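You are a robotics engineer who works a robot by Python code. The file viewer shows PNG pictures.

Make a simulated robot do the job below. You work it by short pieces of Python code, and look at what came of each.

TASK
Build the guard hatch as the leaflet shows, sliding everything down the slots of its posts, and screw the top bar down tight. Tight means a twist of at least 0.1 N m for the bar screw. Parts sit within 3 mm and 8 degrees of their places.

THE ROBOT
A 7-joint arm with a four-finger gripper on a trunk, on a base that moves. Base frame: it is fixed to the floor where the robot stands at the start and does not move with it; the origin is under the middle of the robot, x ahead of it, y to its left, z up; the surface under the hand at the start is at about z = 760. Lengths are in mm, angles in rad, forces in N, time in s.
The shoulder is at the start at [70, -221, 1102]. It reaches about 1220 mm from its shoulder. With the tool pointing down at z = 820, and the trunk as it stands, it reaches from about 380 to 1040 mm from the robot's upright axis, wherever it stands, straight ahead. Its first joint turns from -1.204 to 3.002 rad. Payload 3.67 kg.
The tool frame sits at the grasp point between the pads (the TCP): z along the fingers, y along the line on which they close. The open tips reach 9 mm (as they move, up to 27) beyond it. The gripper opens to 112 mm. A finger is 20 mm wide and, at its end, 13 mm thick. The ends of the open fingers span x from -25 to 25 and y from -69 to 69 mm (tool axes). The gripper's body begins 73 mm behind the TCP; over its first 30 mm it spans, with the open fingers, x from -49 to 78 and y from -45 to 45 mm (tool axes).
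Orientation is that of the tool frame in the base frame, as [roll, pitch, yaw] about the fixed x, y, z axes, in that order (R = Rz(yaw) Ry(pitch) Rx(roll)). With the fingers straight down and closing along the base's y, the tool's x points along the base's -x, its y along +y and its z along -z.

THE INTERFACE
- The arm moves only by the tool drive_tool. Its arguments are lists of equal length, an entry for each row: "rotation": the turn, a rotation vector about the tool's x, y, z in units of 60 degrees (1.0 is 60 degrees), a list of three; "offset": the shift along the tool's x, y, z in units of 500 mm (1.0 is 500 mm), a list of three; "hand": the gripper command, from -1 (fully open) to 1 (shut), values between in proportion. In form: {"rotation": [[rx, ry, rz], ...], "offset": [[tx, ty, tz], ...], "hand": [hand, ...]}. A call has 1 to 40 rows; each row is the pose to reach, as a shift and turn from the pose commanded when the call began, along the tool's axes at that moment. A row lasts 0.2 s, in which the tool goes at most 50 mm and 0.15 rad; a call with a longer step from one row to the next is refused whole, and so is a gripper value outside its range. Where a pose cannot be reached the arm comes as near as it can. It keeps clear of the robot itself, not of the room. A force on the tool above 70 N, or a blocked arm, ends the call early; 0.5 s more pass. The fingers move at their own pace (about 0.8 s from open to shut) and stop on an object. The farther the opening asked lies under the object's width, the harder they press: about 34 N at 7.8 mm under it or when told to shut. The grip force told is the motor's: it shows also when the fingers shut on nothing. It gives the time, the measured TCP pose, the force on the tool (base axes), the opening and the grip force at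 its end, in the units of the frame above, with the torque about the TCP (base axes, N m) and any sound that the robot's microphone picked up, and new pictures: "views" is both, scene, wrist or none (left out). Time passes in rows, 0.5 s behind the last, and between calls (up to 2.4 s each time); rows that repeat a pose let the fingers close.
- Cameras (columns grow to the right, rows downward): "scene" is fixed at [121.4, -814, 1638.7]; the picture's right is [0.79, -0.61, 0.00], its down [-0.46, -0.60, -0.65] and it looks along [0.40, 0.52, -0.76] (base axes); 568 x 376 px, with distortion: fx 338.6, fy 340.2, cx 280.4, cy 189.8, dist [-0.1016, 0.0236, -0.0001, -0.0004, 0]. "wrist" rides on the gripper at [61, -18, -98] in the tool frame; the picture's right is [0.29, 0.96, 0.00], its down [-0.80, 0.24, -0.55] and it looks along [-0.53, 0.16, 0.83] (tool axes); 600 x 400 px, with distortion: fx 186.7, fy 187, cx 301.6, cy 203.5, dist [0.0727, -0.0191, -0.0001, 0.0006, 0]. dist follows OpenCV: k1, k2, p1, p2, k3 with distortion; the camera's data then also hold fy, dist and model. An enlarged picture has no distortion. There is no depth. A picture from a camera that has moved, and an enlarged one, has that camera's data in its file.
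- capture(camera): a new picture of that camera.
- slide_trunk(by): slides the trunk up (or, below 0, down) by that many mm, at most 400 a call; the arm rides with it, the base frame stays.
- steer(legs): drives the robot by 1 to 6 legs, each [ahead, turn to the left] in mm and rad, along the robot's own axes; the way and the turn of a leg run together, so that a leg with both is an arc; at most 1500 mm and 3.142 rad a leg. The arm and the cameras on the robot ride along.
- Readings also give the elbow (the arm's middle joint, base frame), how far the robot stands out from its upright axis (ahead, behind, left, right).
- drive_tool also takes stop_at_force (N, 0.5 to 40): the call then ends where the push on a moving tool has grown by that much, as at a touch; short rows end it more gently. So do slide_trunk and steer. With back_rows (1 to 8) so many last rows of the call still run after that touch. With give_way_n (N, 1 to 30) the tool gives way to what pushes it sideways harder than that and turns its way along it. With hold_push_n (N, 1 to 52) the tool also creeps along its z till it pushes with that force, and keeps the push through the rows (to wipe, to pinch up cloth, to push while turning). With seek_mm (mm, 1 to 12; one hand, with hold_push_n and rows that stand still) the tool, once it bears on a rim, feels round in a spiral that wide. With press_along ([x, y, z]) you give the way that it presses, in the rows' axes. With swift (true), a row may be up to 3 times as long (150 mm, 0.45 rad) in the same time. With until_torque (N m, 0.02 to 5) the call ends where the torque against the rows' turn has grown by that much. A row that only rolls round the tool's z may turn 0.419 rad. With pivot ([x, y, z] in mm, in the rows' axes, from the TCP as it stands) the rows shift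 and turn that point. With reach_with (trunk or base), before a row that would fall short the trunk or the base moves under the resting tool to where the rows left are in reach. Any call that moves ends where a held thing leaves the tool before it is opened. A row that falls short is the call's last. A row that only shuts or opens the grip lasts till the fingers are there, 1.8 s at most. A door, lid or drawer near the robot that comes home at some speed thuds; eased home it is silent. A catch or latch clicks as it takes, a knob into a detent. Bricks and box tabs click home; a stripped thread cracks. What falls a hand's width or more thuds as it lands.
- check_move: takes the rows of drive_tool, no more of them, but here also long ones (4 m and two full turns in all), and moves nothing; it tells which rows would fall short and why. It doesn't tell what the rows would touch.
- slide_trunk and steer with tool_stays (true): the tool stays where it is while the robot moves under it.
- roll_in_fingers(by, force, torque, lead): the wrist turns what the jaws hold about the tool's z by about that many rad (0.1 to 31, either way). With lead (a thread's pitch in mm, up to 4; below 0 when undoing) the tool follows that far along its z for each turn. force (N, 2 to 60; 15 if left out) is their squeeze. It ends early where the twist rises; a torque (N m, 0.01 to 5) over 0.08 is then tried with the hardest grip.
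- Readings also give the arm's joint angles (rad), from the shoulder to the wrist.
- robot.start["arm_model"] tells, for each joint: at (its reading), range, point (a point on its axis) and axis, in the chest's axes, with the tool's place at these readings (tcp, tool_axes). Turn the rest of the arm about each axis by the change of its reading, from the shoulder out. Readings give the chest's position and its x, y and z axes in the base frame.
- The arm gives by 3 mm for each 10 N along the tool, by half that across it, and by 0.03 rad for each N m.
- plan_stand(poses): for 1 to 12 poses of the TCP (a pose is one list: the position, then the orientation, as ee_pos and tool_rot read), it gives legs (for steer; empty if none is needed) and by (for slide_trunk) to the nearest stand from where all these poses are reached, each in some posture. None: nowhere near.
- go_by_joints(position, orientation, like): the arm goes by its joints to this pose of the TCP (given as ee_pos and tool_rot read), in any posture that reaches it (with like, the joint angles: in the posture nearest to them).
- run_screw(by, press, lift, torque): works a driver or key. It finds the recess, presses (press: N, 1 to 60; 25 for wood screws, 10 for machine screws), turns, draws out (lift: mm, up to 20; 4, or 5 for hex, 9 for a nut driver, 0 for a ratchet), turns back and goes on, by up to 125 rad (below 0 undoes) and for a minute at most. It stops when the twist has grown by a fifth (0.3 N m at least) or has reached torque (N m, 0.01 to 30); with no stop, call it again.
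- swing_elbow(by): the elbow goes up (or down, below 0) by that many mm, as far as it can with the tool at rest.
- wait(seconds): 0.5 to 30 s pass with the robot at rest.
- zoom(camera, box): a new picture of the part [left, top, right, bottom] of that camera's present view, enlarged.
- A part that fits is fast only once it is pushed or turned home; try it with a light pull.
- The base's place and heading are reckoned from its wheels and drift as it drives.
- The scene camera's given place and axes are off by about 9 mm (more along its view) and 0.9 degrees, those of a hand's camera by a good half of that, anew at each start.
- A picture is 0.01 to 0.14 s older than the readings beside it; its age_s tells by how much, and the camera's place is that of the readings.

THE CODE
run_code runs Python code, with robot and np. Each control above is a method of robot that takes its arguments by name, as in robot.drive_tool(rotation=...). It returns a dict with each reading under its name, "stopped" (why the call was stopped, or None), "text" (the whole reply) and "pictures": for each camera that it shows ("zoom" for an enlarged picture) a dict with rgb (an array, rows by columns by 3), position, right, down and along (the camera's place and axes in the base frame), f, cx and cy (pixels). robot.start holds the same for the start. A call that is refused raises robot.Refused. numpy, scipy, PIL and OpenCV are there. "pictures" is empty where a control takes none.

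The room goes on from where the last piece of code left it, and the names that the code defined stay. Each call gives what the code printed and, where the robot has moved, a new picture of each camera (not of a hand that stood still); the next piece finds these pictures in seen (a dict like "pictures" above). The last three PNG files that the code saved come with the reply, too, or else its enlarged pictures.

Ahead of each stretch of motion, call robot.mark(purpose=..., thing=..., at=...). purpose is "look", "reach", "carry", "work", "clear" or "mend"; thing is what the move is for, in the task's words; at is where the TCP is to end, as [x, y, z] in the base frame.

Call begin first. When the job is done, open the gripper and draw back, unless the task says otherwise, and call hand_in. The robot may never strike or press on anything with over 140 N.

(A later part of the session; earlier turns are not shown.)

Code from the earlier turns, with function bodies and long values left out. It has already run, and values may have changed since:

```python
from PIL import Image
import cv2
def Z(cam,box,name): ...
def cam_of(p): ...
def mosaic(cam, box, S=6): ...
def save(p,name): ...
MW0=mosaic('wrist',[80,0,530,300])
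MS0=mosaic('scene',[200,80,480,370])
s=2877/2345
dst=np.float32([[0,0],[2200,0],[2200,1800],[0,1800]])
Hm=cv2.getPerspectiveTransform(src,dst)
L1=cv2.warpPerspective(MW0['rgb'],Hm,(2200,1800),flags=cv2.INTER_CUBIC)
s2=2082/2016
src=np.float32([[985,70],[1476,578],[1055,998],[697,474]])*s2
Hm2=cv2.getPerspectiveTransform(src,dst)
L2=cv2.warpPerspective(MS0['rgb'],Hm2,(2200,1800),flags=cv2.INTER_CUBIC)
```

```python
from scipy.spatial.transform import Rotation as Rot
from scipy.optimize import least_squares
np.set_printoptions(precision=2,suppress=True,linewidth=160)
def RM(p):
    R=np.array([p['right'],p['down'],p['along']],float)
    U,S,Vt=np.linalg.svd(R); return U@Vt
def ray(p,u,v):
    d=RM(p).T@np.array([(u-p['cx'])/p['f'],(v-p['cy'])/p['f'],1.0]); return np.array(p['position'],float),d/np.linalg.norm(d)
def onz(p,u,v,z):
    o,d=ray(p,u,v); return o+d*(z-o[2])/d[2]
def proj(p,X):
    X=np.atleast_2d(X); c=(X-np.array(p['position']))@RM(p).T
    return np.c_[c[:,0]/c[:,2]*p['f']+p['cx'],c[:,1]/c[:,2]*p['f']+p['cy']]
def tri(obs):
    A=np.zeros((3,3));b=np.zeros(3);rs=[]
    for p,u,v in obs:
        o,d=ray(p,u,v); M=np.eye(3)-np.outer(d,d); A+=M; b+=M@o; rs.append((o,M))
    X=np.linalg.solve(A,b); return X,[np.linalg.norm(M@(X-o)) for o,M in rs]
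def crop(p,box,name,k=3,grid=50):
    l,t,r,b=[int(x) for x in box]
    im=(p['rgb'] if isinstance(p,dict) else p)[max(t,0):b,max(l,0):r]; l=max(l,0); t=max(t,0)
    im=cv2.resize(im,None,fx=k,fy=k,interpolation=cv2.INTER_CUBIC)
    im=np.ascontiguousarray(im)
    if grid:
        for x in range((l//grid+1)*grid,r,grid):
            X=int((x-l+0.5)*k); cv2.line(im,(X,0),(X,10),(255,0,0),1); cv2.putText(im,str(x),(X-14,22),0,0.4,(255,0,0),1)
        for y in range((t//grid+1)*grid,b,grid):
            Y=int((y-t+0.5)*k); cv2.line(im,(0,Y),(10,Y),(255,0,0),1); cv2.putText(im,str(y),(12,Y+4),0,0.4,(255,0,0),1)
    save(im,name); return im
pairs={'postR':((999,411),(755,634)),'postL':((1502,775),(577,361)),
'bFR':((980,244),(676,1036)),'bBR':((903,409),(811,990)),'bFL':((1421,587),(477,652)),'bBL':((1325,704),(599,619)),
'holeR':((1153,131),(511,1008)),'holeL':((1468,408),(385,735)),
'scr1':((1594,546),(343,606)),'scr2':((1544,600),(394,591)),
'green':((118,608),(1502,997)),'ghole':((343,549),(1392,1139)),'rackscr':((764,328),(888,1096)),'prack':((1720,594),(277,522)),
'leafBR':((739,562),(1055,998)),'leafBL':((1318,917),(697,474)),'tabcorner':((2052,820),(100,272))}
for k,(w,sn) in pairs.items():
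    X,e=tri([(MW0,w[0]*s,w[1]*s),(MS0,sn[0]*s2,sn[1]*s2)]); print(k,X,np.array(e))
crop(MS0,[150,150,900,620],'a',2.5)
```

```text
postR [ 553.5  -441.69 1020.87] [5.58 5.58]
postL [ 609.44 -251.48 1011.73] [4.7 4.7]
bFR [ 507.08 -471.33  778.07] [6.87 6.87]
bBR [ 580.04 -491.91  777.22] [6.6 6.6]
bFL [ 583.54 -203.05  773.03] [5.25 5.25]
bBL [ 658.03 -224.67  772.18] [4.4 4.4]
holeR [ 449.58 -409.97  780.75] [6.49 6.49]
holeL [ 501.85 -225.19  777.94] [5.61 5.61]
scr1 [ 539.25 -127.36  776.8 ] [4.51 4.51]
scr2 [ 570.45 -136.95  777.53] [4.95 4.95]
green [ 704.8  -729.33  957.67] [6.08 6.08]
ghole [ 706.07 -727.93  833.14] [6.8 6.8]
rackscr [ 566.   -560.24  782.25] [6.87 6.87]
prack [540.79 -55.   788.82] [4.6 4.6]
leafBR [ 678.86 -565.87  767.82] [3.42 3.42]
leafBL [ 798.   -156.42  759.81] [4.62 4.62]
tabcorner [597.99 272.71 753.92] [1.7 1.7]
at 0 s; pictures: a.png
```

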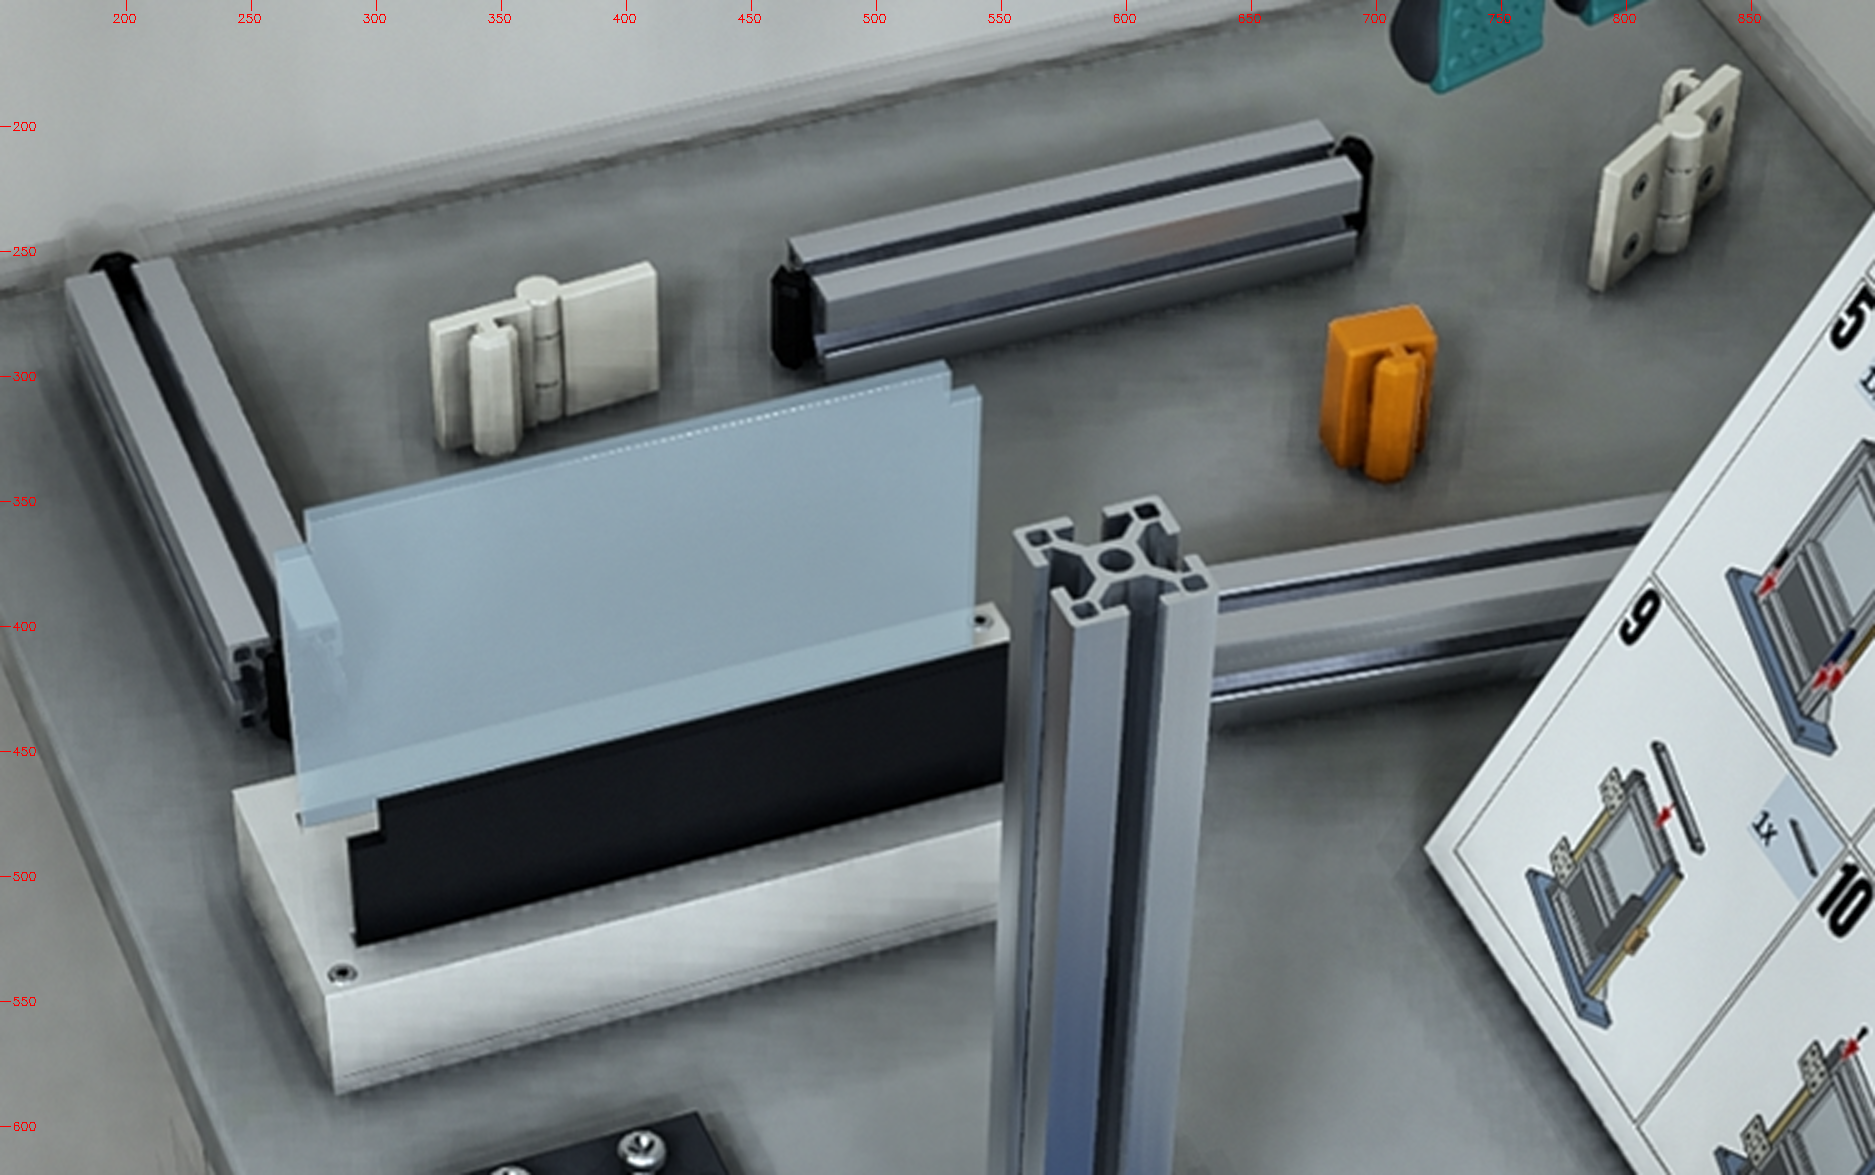

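```python
crop(MS0,[780,980,1280,1680],'a',2.2)
crop(MW0,[400,80,1000,620],'b',2.5)
crop(MW0,[1700,560,2550,1350],'c',2)
```

```text
at 0 s; pictures: a.png, b.png, c.png
```

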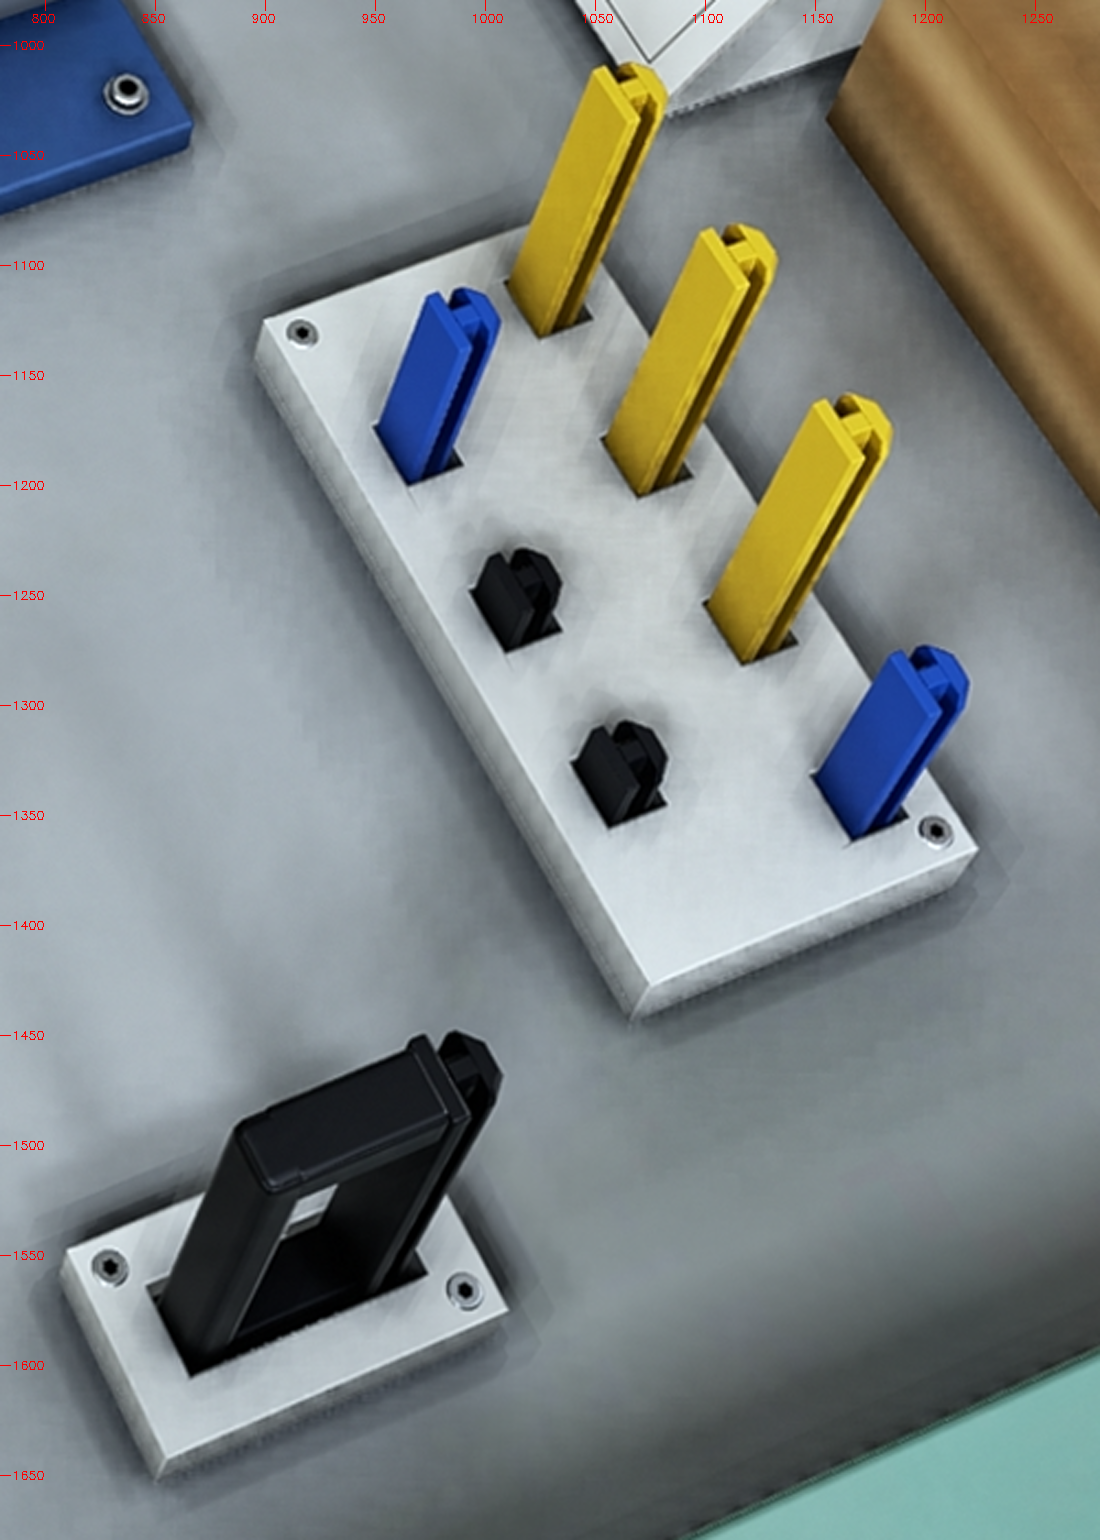

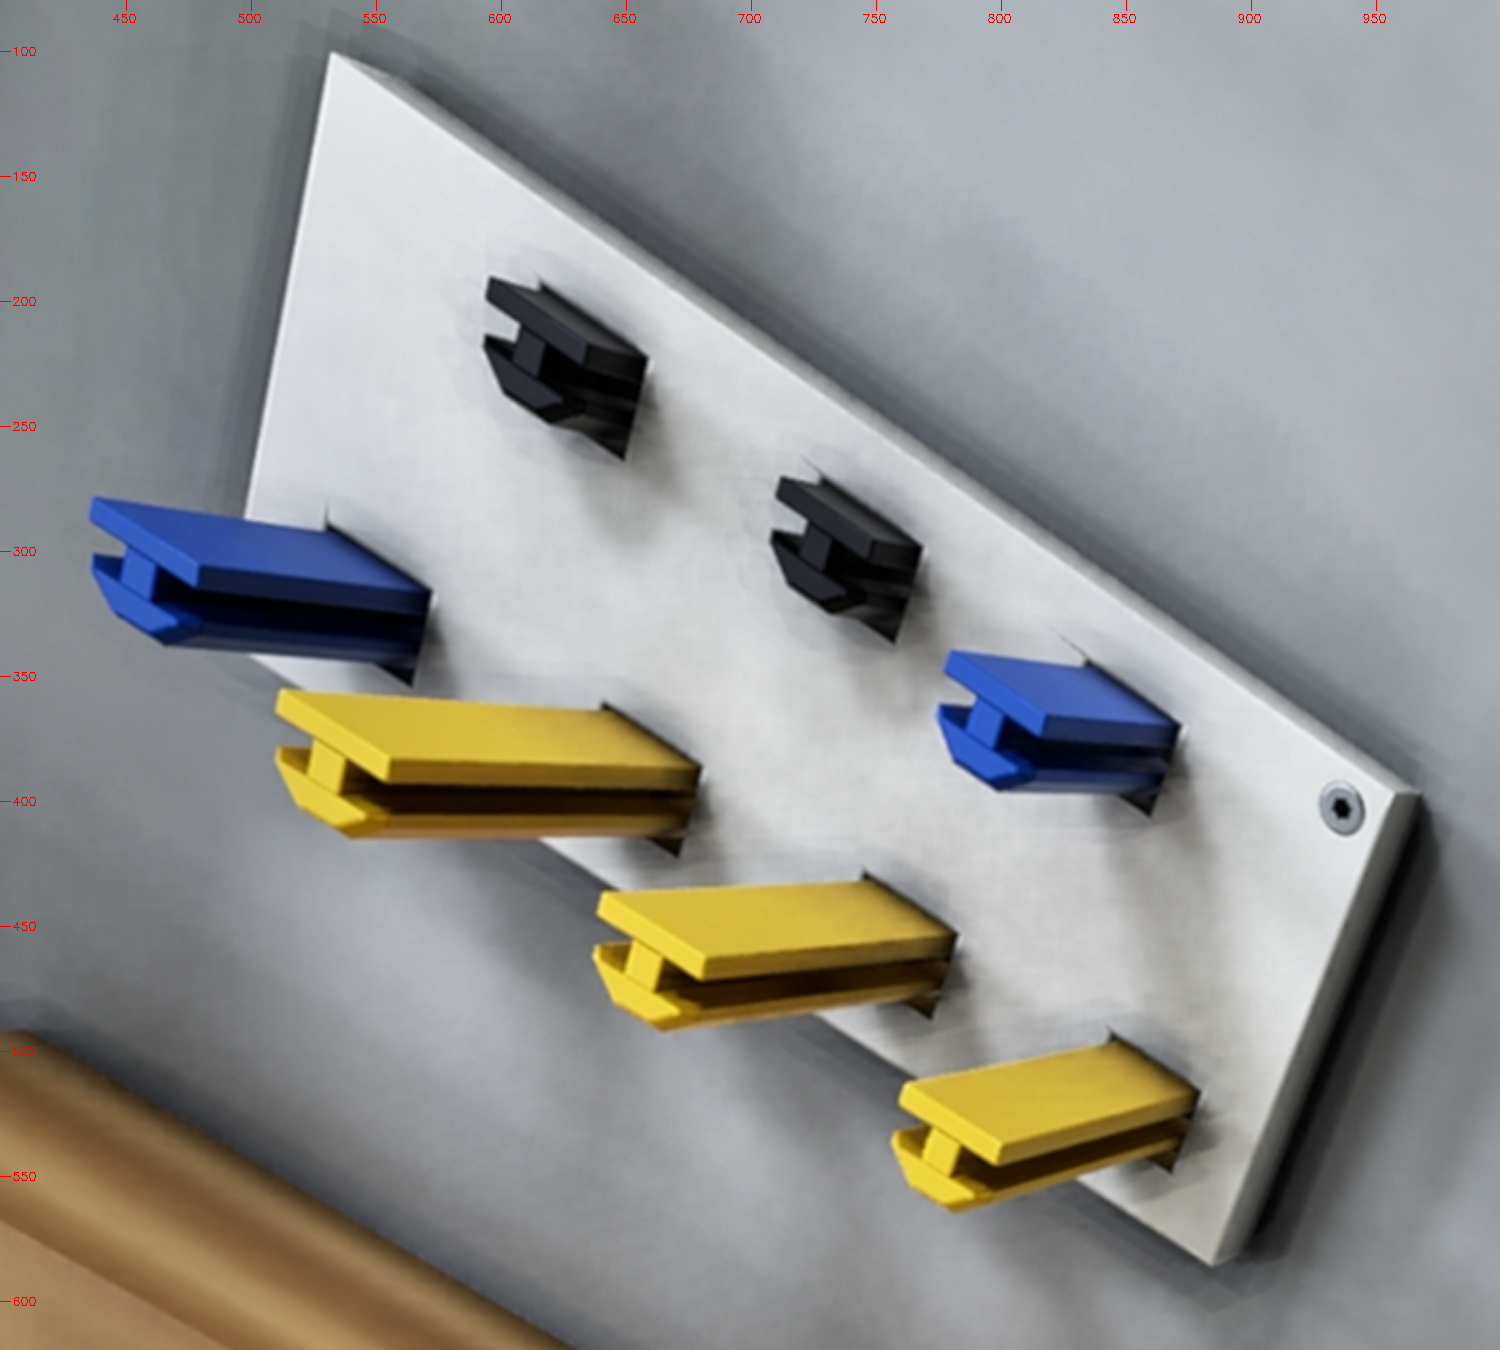

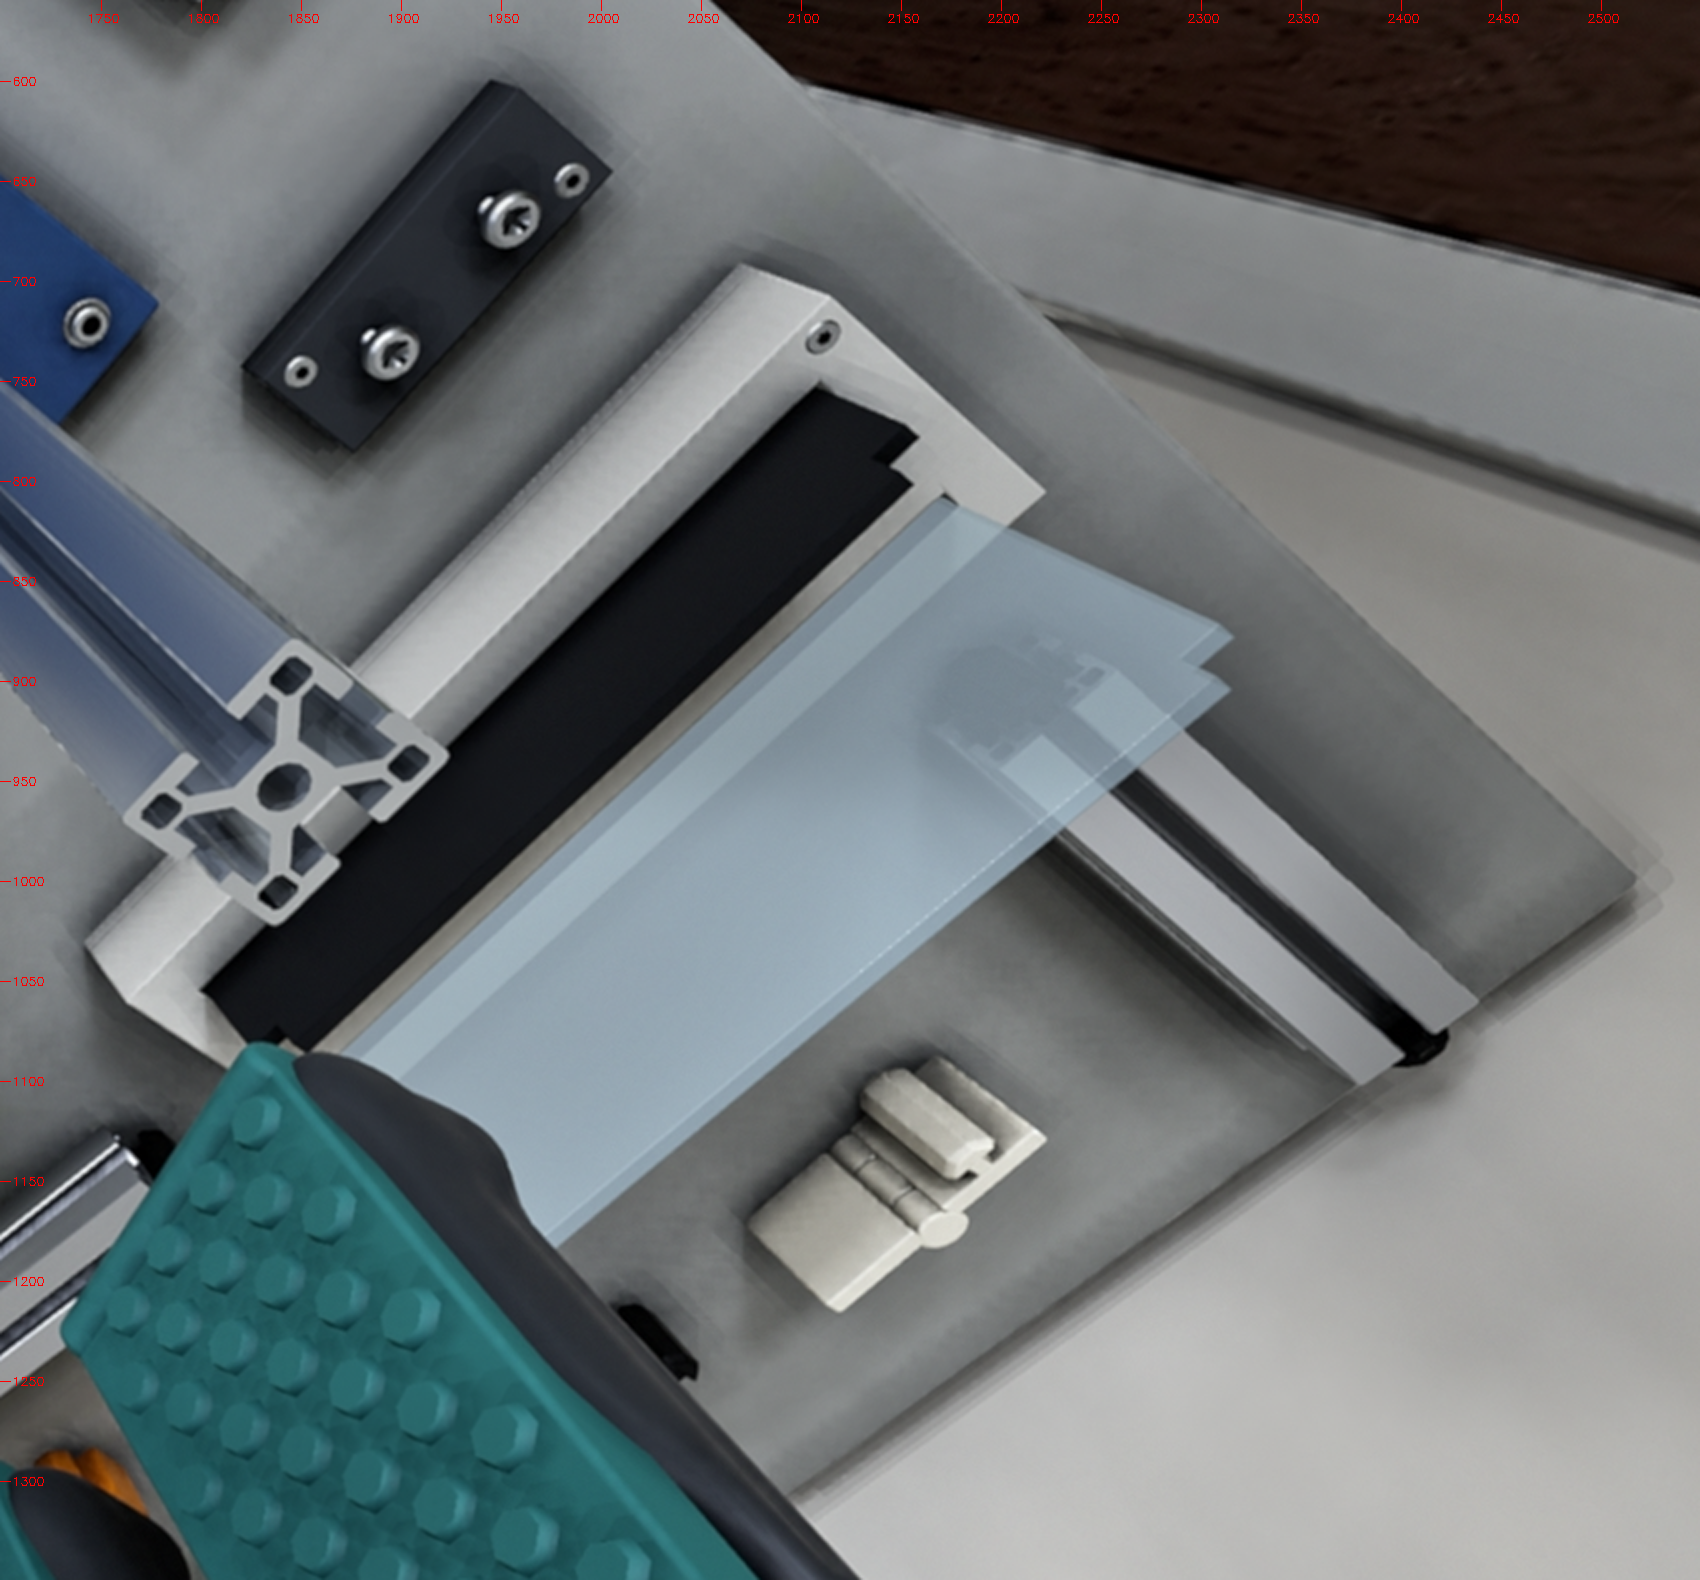

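```python
G0=mosaic('scene',[290,0,400,140]); crop(G0,[0,0,2000,2000],'a',1.3)
crop(MW0,[1080,350,1400,660],'b',4,20)
crop(MS0,[1130,740,1640,1400],'c',2)
st=robot.start
R0=Rot.from_euler('xyz',st['tool_rot']).as_matrix()
w=st['pictures']['wrist']
print(st['ee_pos'],st['tool_rot'],R0.T@(w['position']-np.array(st['ee_pos'])), RM(w)@R0)
```

```text
[603.6, -419.1, 1201.5] [-3.139, 0.003, 3.141] [ 62.69 -20.79 -98.23] [[ 0.29  0.96 -0.  ]
 [-0.8   0.24 -0.55]
 [-0.53  0.16  0.83]]
at 0 s; pictures: a.png, b.png, c.png
```

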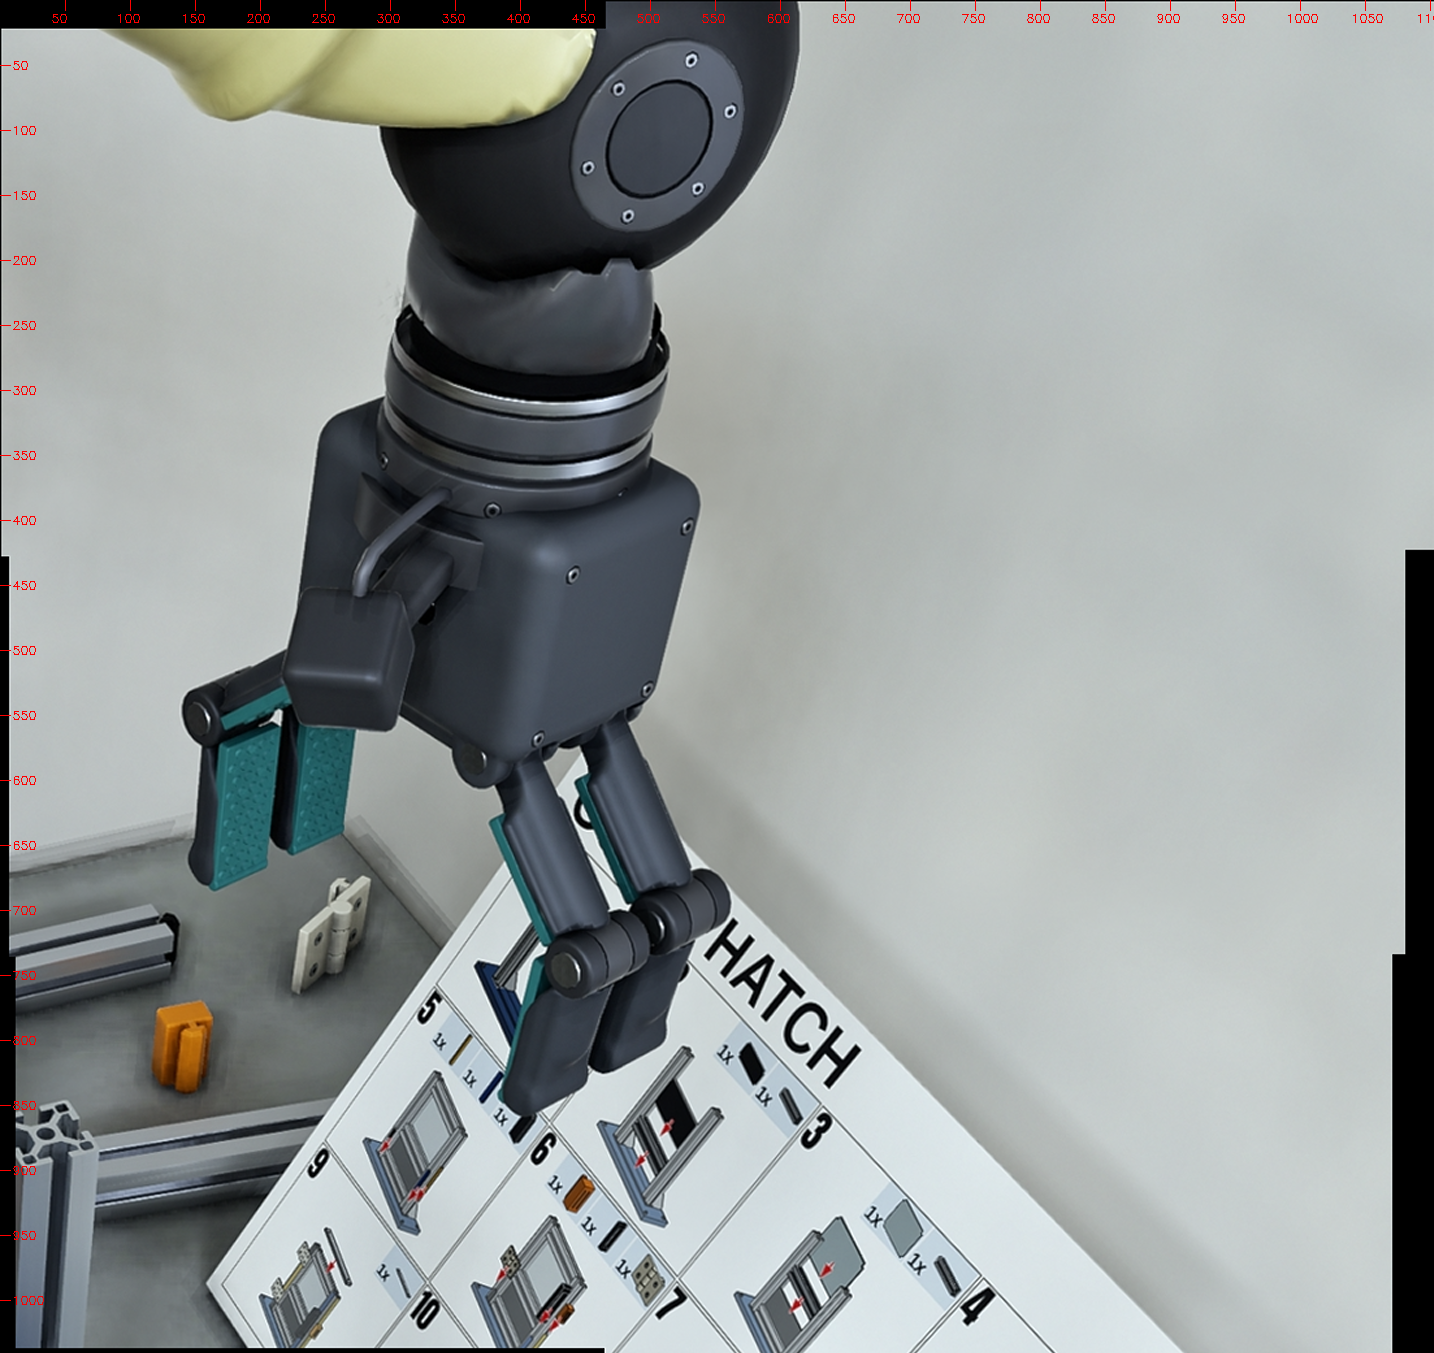

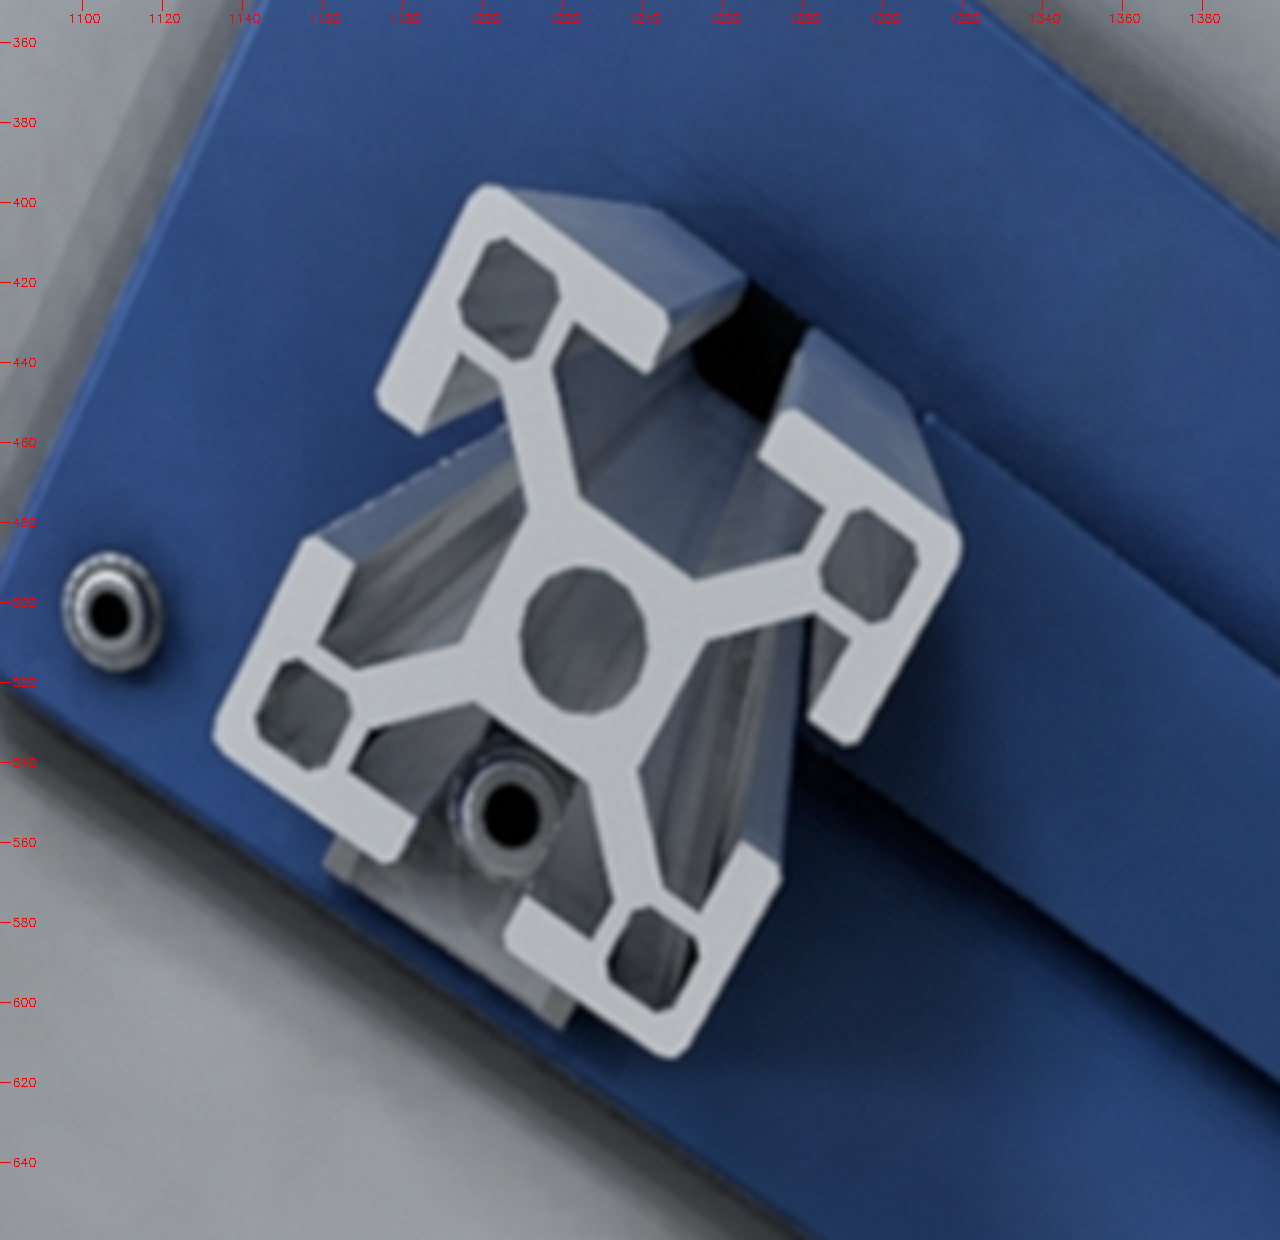

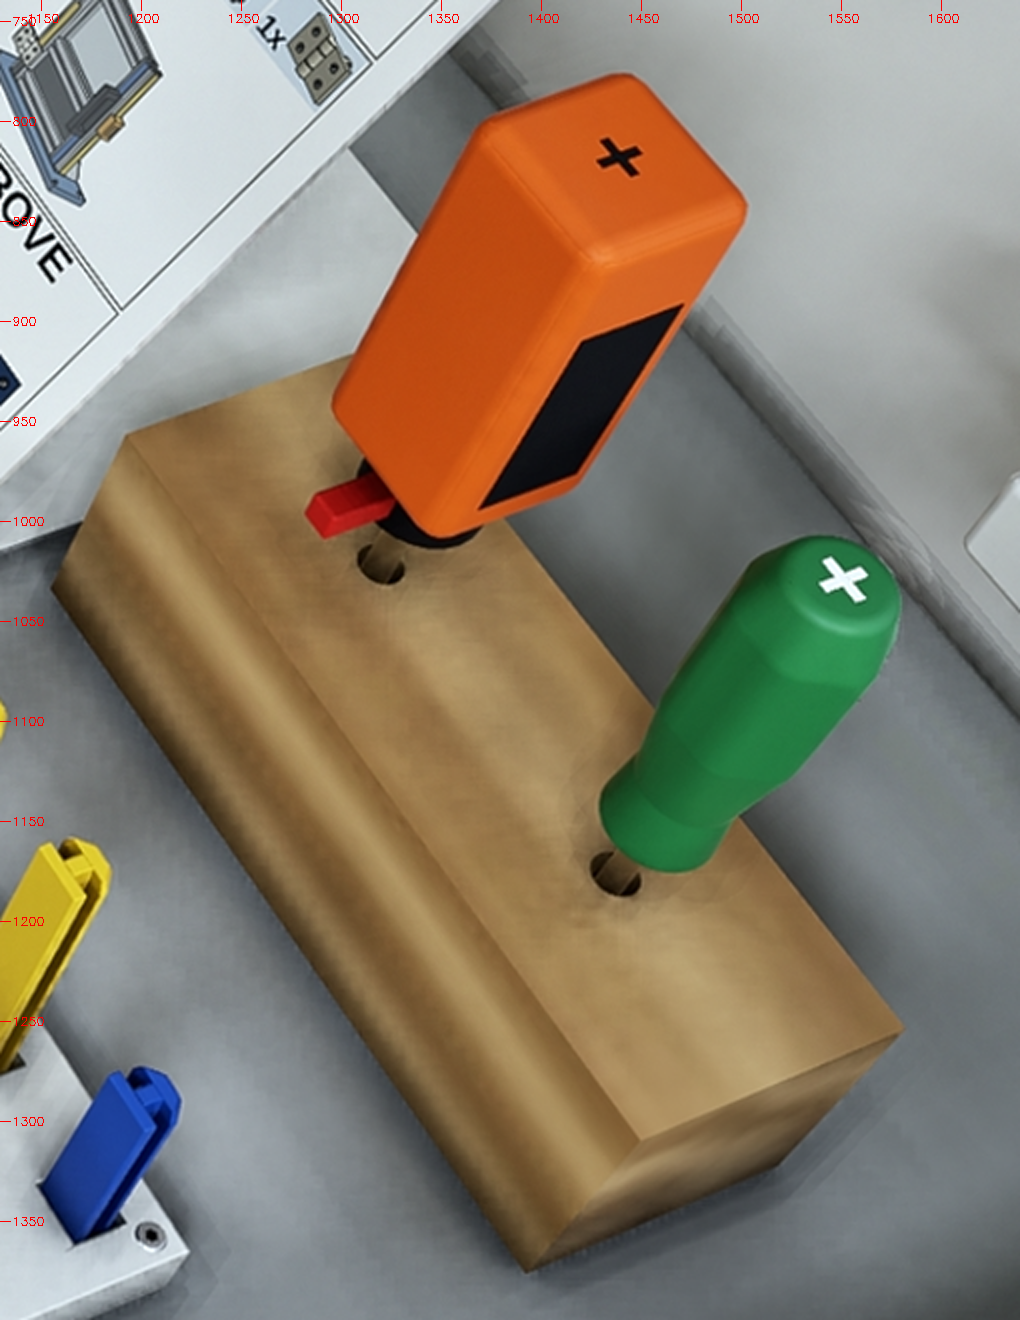

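```python
VIEWS={}   # name -> picture dict (raw pose) with kind
OBS={}     # (view,landmark) -> (u,v,sigma_px)
LM={}
CAL=dict(H=np.zeros(6),S=np.zeros(6),V={})
def addview(name,p,kind,rd=None):
    p=dict(p); p['kind']=kind; p['name']=name
    if rd is not None:
        p['tcp']=np.array(rd['ee_pos']); p['Rt']=Rot.from_euler('xyz',rd['tool_rot']).as_matrix()
    VIEWS[name]=p; return p
addview('w0',MW0,'w',robot.start); addview('s0',MS0,'s')
def pose(p,H=None,S=None,V=None):
    R=RM(p); o=np.array(p['position'],float)
    d=(CAL['H'] if H is None else H) if p['kind']=='w' else (CAL['S'] if S is None else S)
    o=o+R.T@d[:3]; R=Rot.from_rotvec(d[3:]*1e-3).as_matrix().T@R
    if p['kind']=='w':
        v=CAL['V'].get(p.get('name'),np.zeros(6)) if V is None else V
        Q=Rot.from_rotvec(v[3:]*1e-3).as_matrix(); o=p['tcp']+Q@(o-p['tcp'])+v[:3]; R=R@Q.T
    return R,o
def C(p,**k):
    if isinstance(p,str): p=VIEWS[p]
    R,o=pose(p,**k); q=dict(p); q.update(position=o,right=R[0],down=R[1],along=R[2]); return q
def ortho(p,c,size,res=0.1,yaw=0,ex=None,ey=None):
    # image right = ex, image down = ey ; default seen from above with the robot at the bottom
    if ex is None:
        ex=np.array([np.sin(yaw),-np.cos(yaw),0]); ey=np.array([-np.cos(yaw),-np.sin(yaw),0])
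    sx,sy=(size,size) if np.isscalar(size) else size
    nx,ny=int(sx/res)|1,int(sy/res)|1
    K=np.array([[p['f'],0,p['cx']],[0,p['f'],p['cy']],[0,0,1]]); R=RM(p); o=np.array(p['position'])
    org=np.array(c)-ex*res*(nx-1)/2-ey*res*(ny-1)/2
    Hh=K@R@np.c_[ex*res,ey*res,org-o]
    im=cv2.warpPerspective(p['rgb'],Hh,(nx,ny),flags=cv2.INTER_CUBIC|cv2.WARP_INVERSE_MAP)
    return im,(lambda x,y:org+ex*res*x+ey*res*y)
for k,(w,sn) in pairs.items():
    if k in('tabcorner','ghole'): continue
    OBS['w0',k]=(w[0]*s,w[1]*s,1.0); OBS['s0',k]=(sn[0]*s2,sn[1]*s2,1.0)
    LM[k]=tri([(MW0,w[0]*s,w[1]*s),(MS0,sn[0]*s2,sn[1]*s2)])[0]
SAMEZ=[['postR','postL'],['bFR','bBR','bFL','bBL'],['holeR','holeL'],['scr1','scr2'],['leafBR','leafBL']]
SV=np.array([.4,.4,.4,1.5,1.5,1.5])
def BA(verbose=True,extra=None):
    lms=sorted({k for v,k in OBS}); vs=sorted({v for v,k in OBS if VIEWS[v]['kind']=='w'}); allv=sorted({v for v,k in OBS})
    li={k:i for i,k in enumerate(lms)}
    x0=np.r_[CAL['H'],CAL['S'],np.concatenate([CAL['V'].get(v,np.zeros(6)) for v in vs]),np.concatenate([LM[k] for k in lms])]
    per={v:([li[k] for (vv,k) in OBS if vv==v],np.array([OBS[vv,k] for (vv,k) in OBS if vv==v])) for v in allv}
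    def un(x):
        return x[:6],x[6:12],{v:x[12+6*i:18+6*i] for i,v in enumerate(vs)},x[12+6*len(vs):].reshape(-1,3)
    def f(x,det=False):
        H,S,V,P=un(x); r=[H/np.array([4,4,4,8,8,8]),S/np.array([9,9,14,15,15,15])]+[V[v]/SV for v in vs]; D={}
        for v in allv:
            p=VIEWS[v]; R,o=pose(p,H,S,V.get(v)); idx,ob=per[v]
            c=(P[idx]-o)@R.T; e=c[:,:2]/c[:,2:]*p['f']+[p['cx'],p['cy']]-ob[:,:2]
            r.append((e/ob[:,2:]).ravel()); D[v]={lms[i]:ee for i,ee in zip(idx,e)}
        for g in SAMEZ:
            z=np.array([P[li[k],2] for k in g if k in li])
            if len(z)>1: r.append((z-z.mean())/0.15)
        if extra: r.append(extra({k:P[i] for k,i in li.items()},H,S))
        return D if det else np.concatenate(r)
    so=least_squares(f,x0,loss='soft_l1',f_scale=2.0)
    H,S,V,P=un(so.x); CAL['H'],CAL['S']=H,S; CAL['V'].update(V)
    for k,i in li.items(): LM[k]=P[i]
    cov=np.linalg.pinv(so.jac.T@so.jac); sd=np.sqrt(np.diag(cov))
    if verbose:
        print('H',H,'sd',sd[:6]); print('S',S,'sd',sd[6:12])
        D=f(so.x,True)
        for v in allv:
            e=np.array([np.linalg.norm(q) for q in D[v].values()])
            print(v,V.get(v,''),'n',len(e),'rms %.2f'%np.sqrt((e**2).mean()),{k:round(float(np.linalg.norm(q)),1) for k,q in D[v].items() if np.linalg.norm(q)>2})
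    return so
def ex0(P,H,S): return np.array([(P['leafBR'][2]-762)/2])
BA(extra=ex0)
for k in LM: print(k,LM[k])
print(np.linalg.norm(LM['postR']-LM['postL']),np.linalg.norm(LM['holeR']-LM['holeL']))
```

```text
H [ 1.88 -0.26  0.03 -5.33 -1.31  5.96] sd [3.92 3.8  3.53 6.45 5.64 7.03]
S [ 9.11  4.63 -4.45  3.8   0.67 -7.52] sd [5.65 4.62 7.54 4.64 6.53 7.17]
s0  n 15 rms 2.53 {'leafBR': 9.4}
w0 [-0.01  0.02 -0.    0.1  -0.16 -0.21] n 15 rms 0.83 {'leafBR': 2.5}
postR [ 558.15 -443.04 1018.6 ]
postL [ 610.96 -257.84 1018.59]
bFR [ 512.98 -472.51  772.96]
bBR [ 586.47 -493.36  772.93]
bFL [ 589.18 -204.02  772.95]
bBL [ 663.54 -225.79  772.94]
holeR [ 455.01 -410.73  777.25]
holeL [ 507.42 -226.07  777.26]
scr1 [ 544.32 -129.66  779.19]
scr2 [ 575.67 -138.88  779.2 ]
green [ 711.84 -734.96  953.65]
rackscr [ 572.35 -562.42  776.87]
prack [545.76 -58.1  791.83]
leafBR [ 685.3  -567.02  762.12]
leafBL [ 803.52 -158.07  762.11]
192.58100128546758 191.95789160931477
at 0 s; pictures: none, as the robot has not moved
```

```python
for v in('w0','s0'): OBS.pop((v,'leafBR'))
def ex0(P,H,S): return np.array([(P['leafBL'][2]-761)/2])
BA(extra=ex0)
d=LM['postL']-LM['postR']; YAW=np.arctan2(-d[0],d[1]); print(np.degrees(YAW))
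def gridimg(im,f,step=50,lab=True):
    im=np.ascontiguousarray(im); h,w=im.shape[:2]
    for x in range(0,w,step):
        cv2.line(im,(x,0),(x,8),(255,0,0),1); cv2.putText(im,str(x),(x-10,20),0,0.35,(255,0,0),1)
    for y in range(0,h,step):
        cv2.line(im,(0,y),(8,y),(255,0,0),1); cv2.putText(im,str(y),(10,y+4),0,0.35,(255,0,0),1)
    return im
im,ff=ortho(C('s0'),[730,50,790],(500,500),0.4,0); save(gridimg(im,ff,100),'a'); print(ff(0,0))
ims=[ortho(C(v),LM[k],44,0.06,YAW)[0] for v,k in [('w0','postR'),('w0','postL')]]
save(gridimg(np.hstack(ims),None),'b')
for k in LM: print(k,LM[k])
```

```text
H [ 1.66 -0.38  0.06 -3.35 -2.93  4.3 ] sd [3.89 3.8  3.58 6.36 5.65 6.83]
S [ 8.29  3.27 -4.51  1.51  2.1  -8.96] sd [5.65 4.99 8.3  4.58 6.5  6.99]
s0  n 14 rms 0.75 {}
w0 [-0.01  0.01 -0.    0.01 -0.12 -0.19] n 14 rms 0.47 {}
-15.870672883483364
[980. 300. 790.]
postR [ 557.73 -444.03 1019.09]
postL [ 610.18 -259.55 1019.08]
bFR [ 512.4  -474.22  774.14]
bBR [ 585.78 -495.    774.11]
bFL [ 588.18 -206.64  774.12]
bBL [ 662.3  -228.32  774.12]
holeR [ 454.52 -412.56  778.24]
holeL [ 506.72 -228.48  778.24]
scr1 [ 543.46 -132.38  779.95]
scr2 [ 574.73 -141.57  779.96]
green [ 711.4  -735.69  954.72]
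rackscr [ 571.74 -563.93  778.17]
prack [544.88 -60.98 792.32]
leafBR [ 685.3  -567.02  762.12]
leafBL [ 802.96 -159.64  761.1 ]
at 0 s; pictures: a.png, b.png
```

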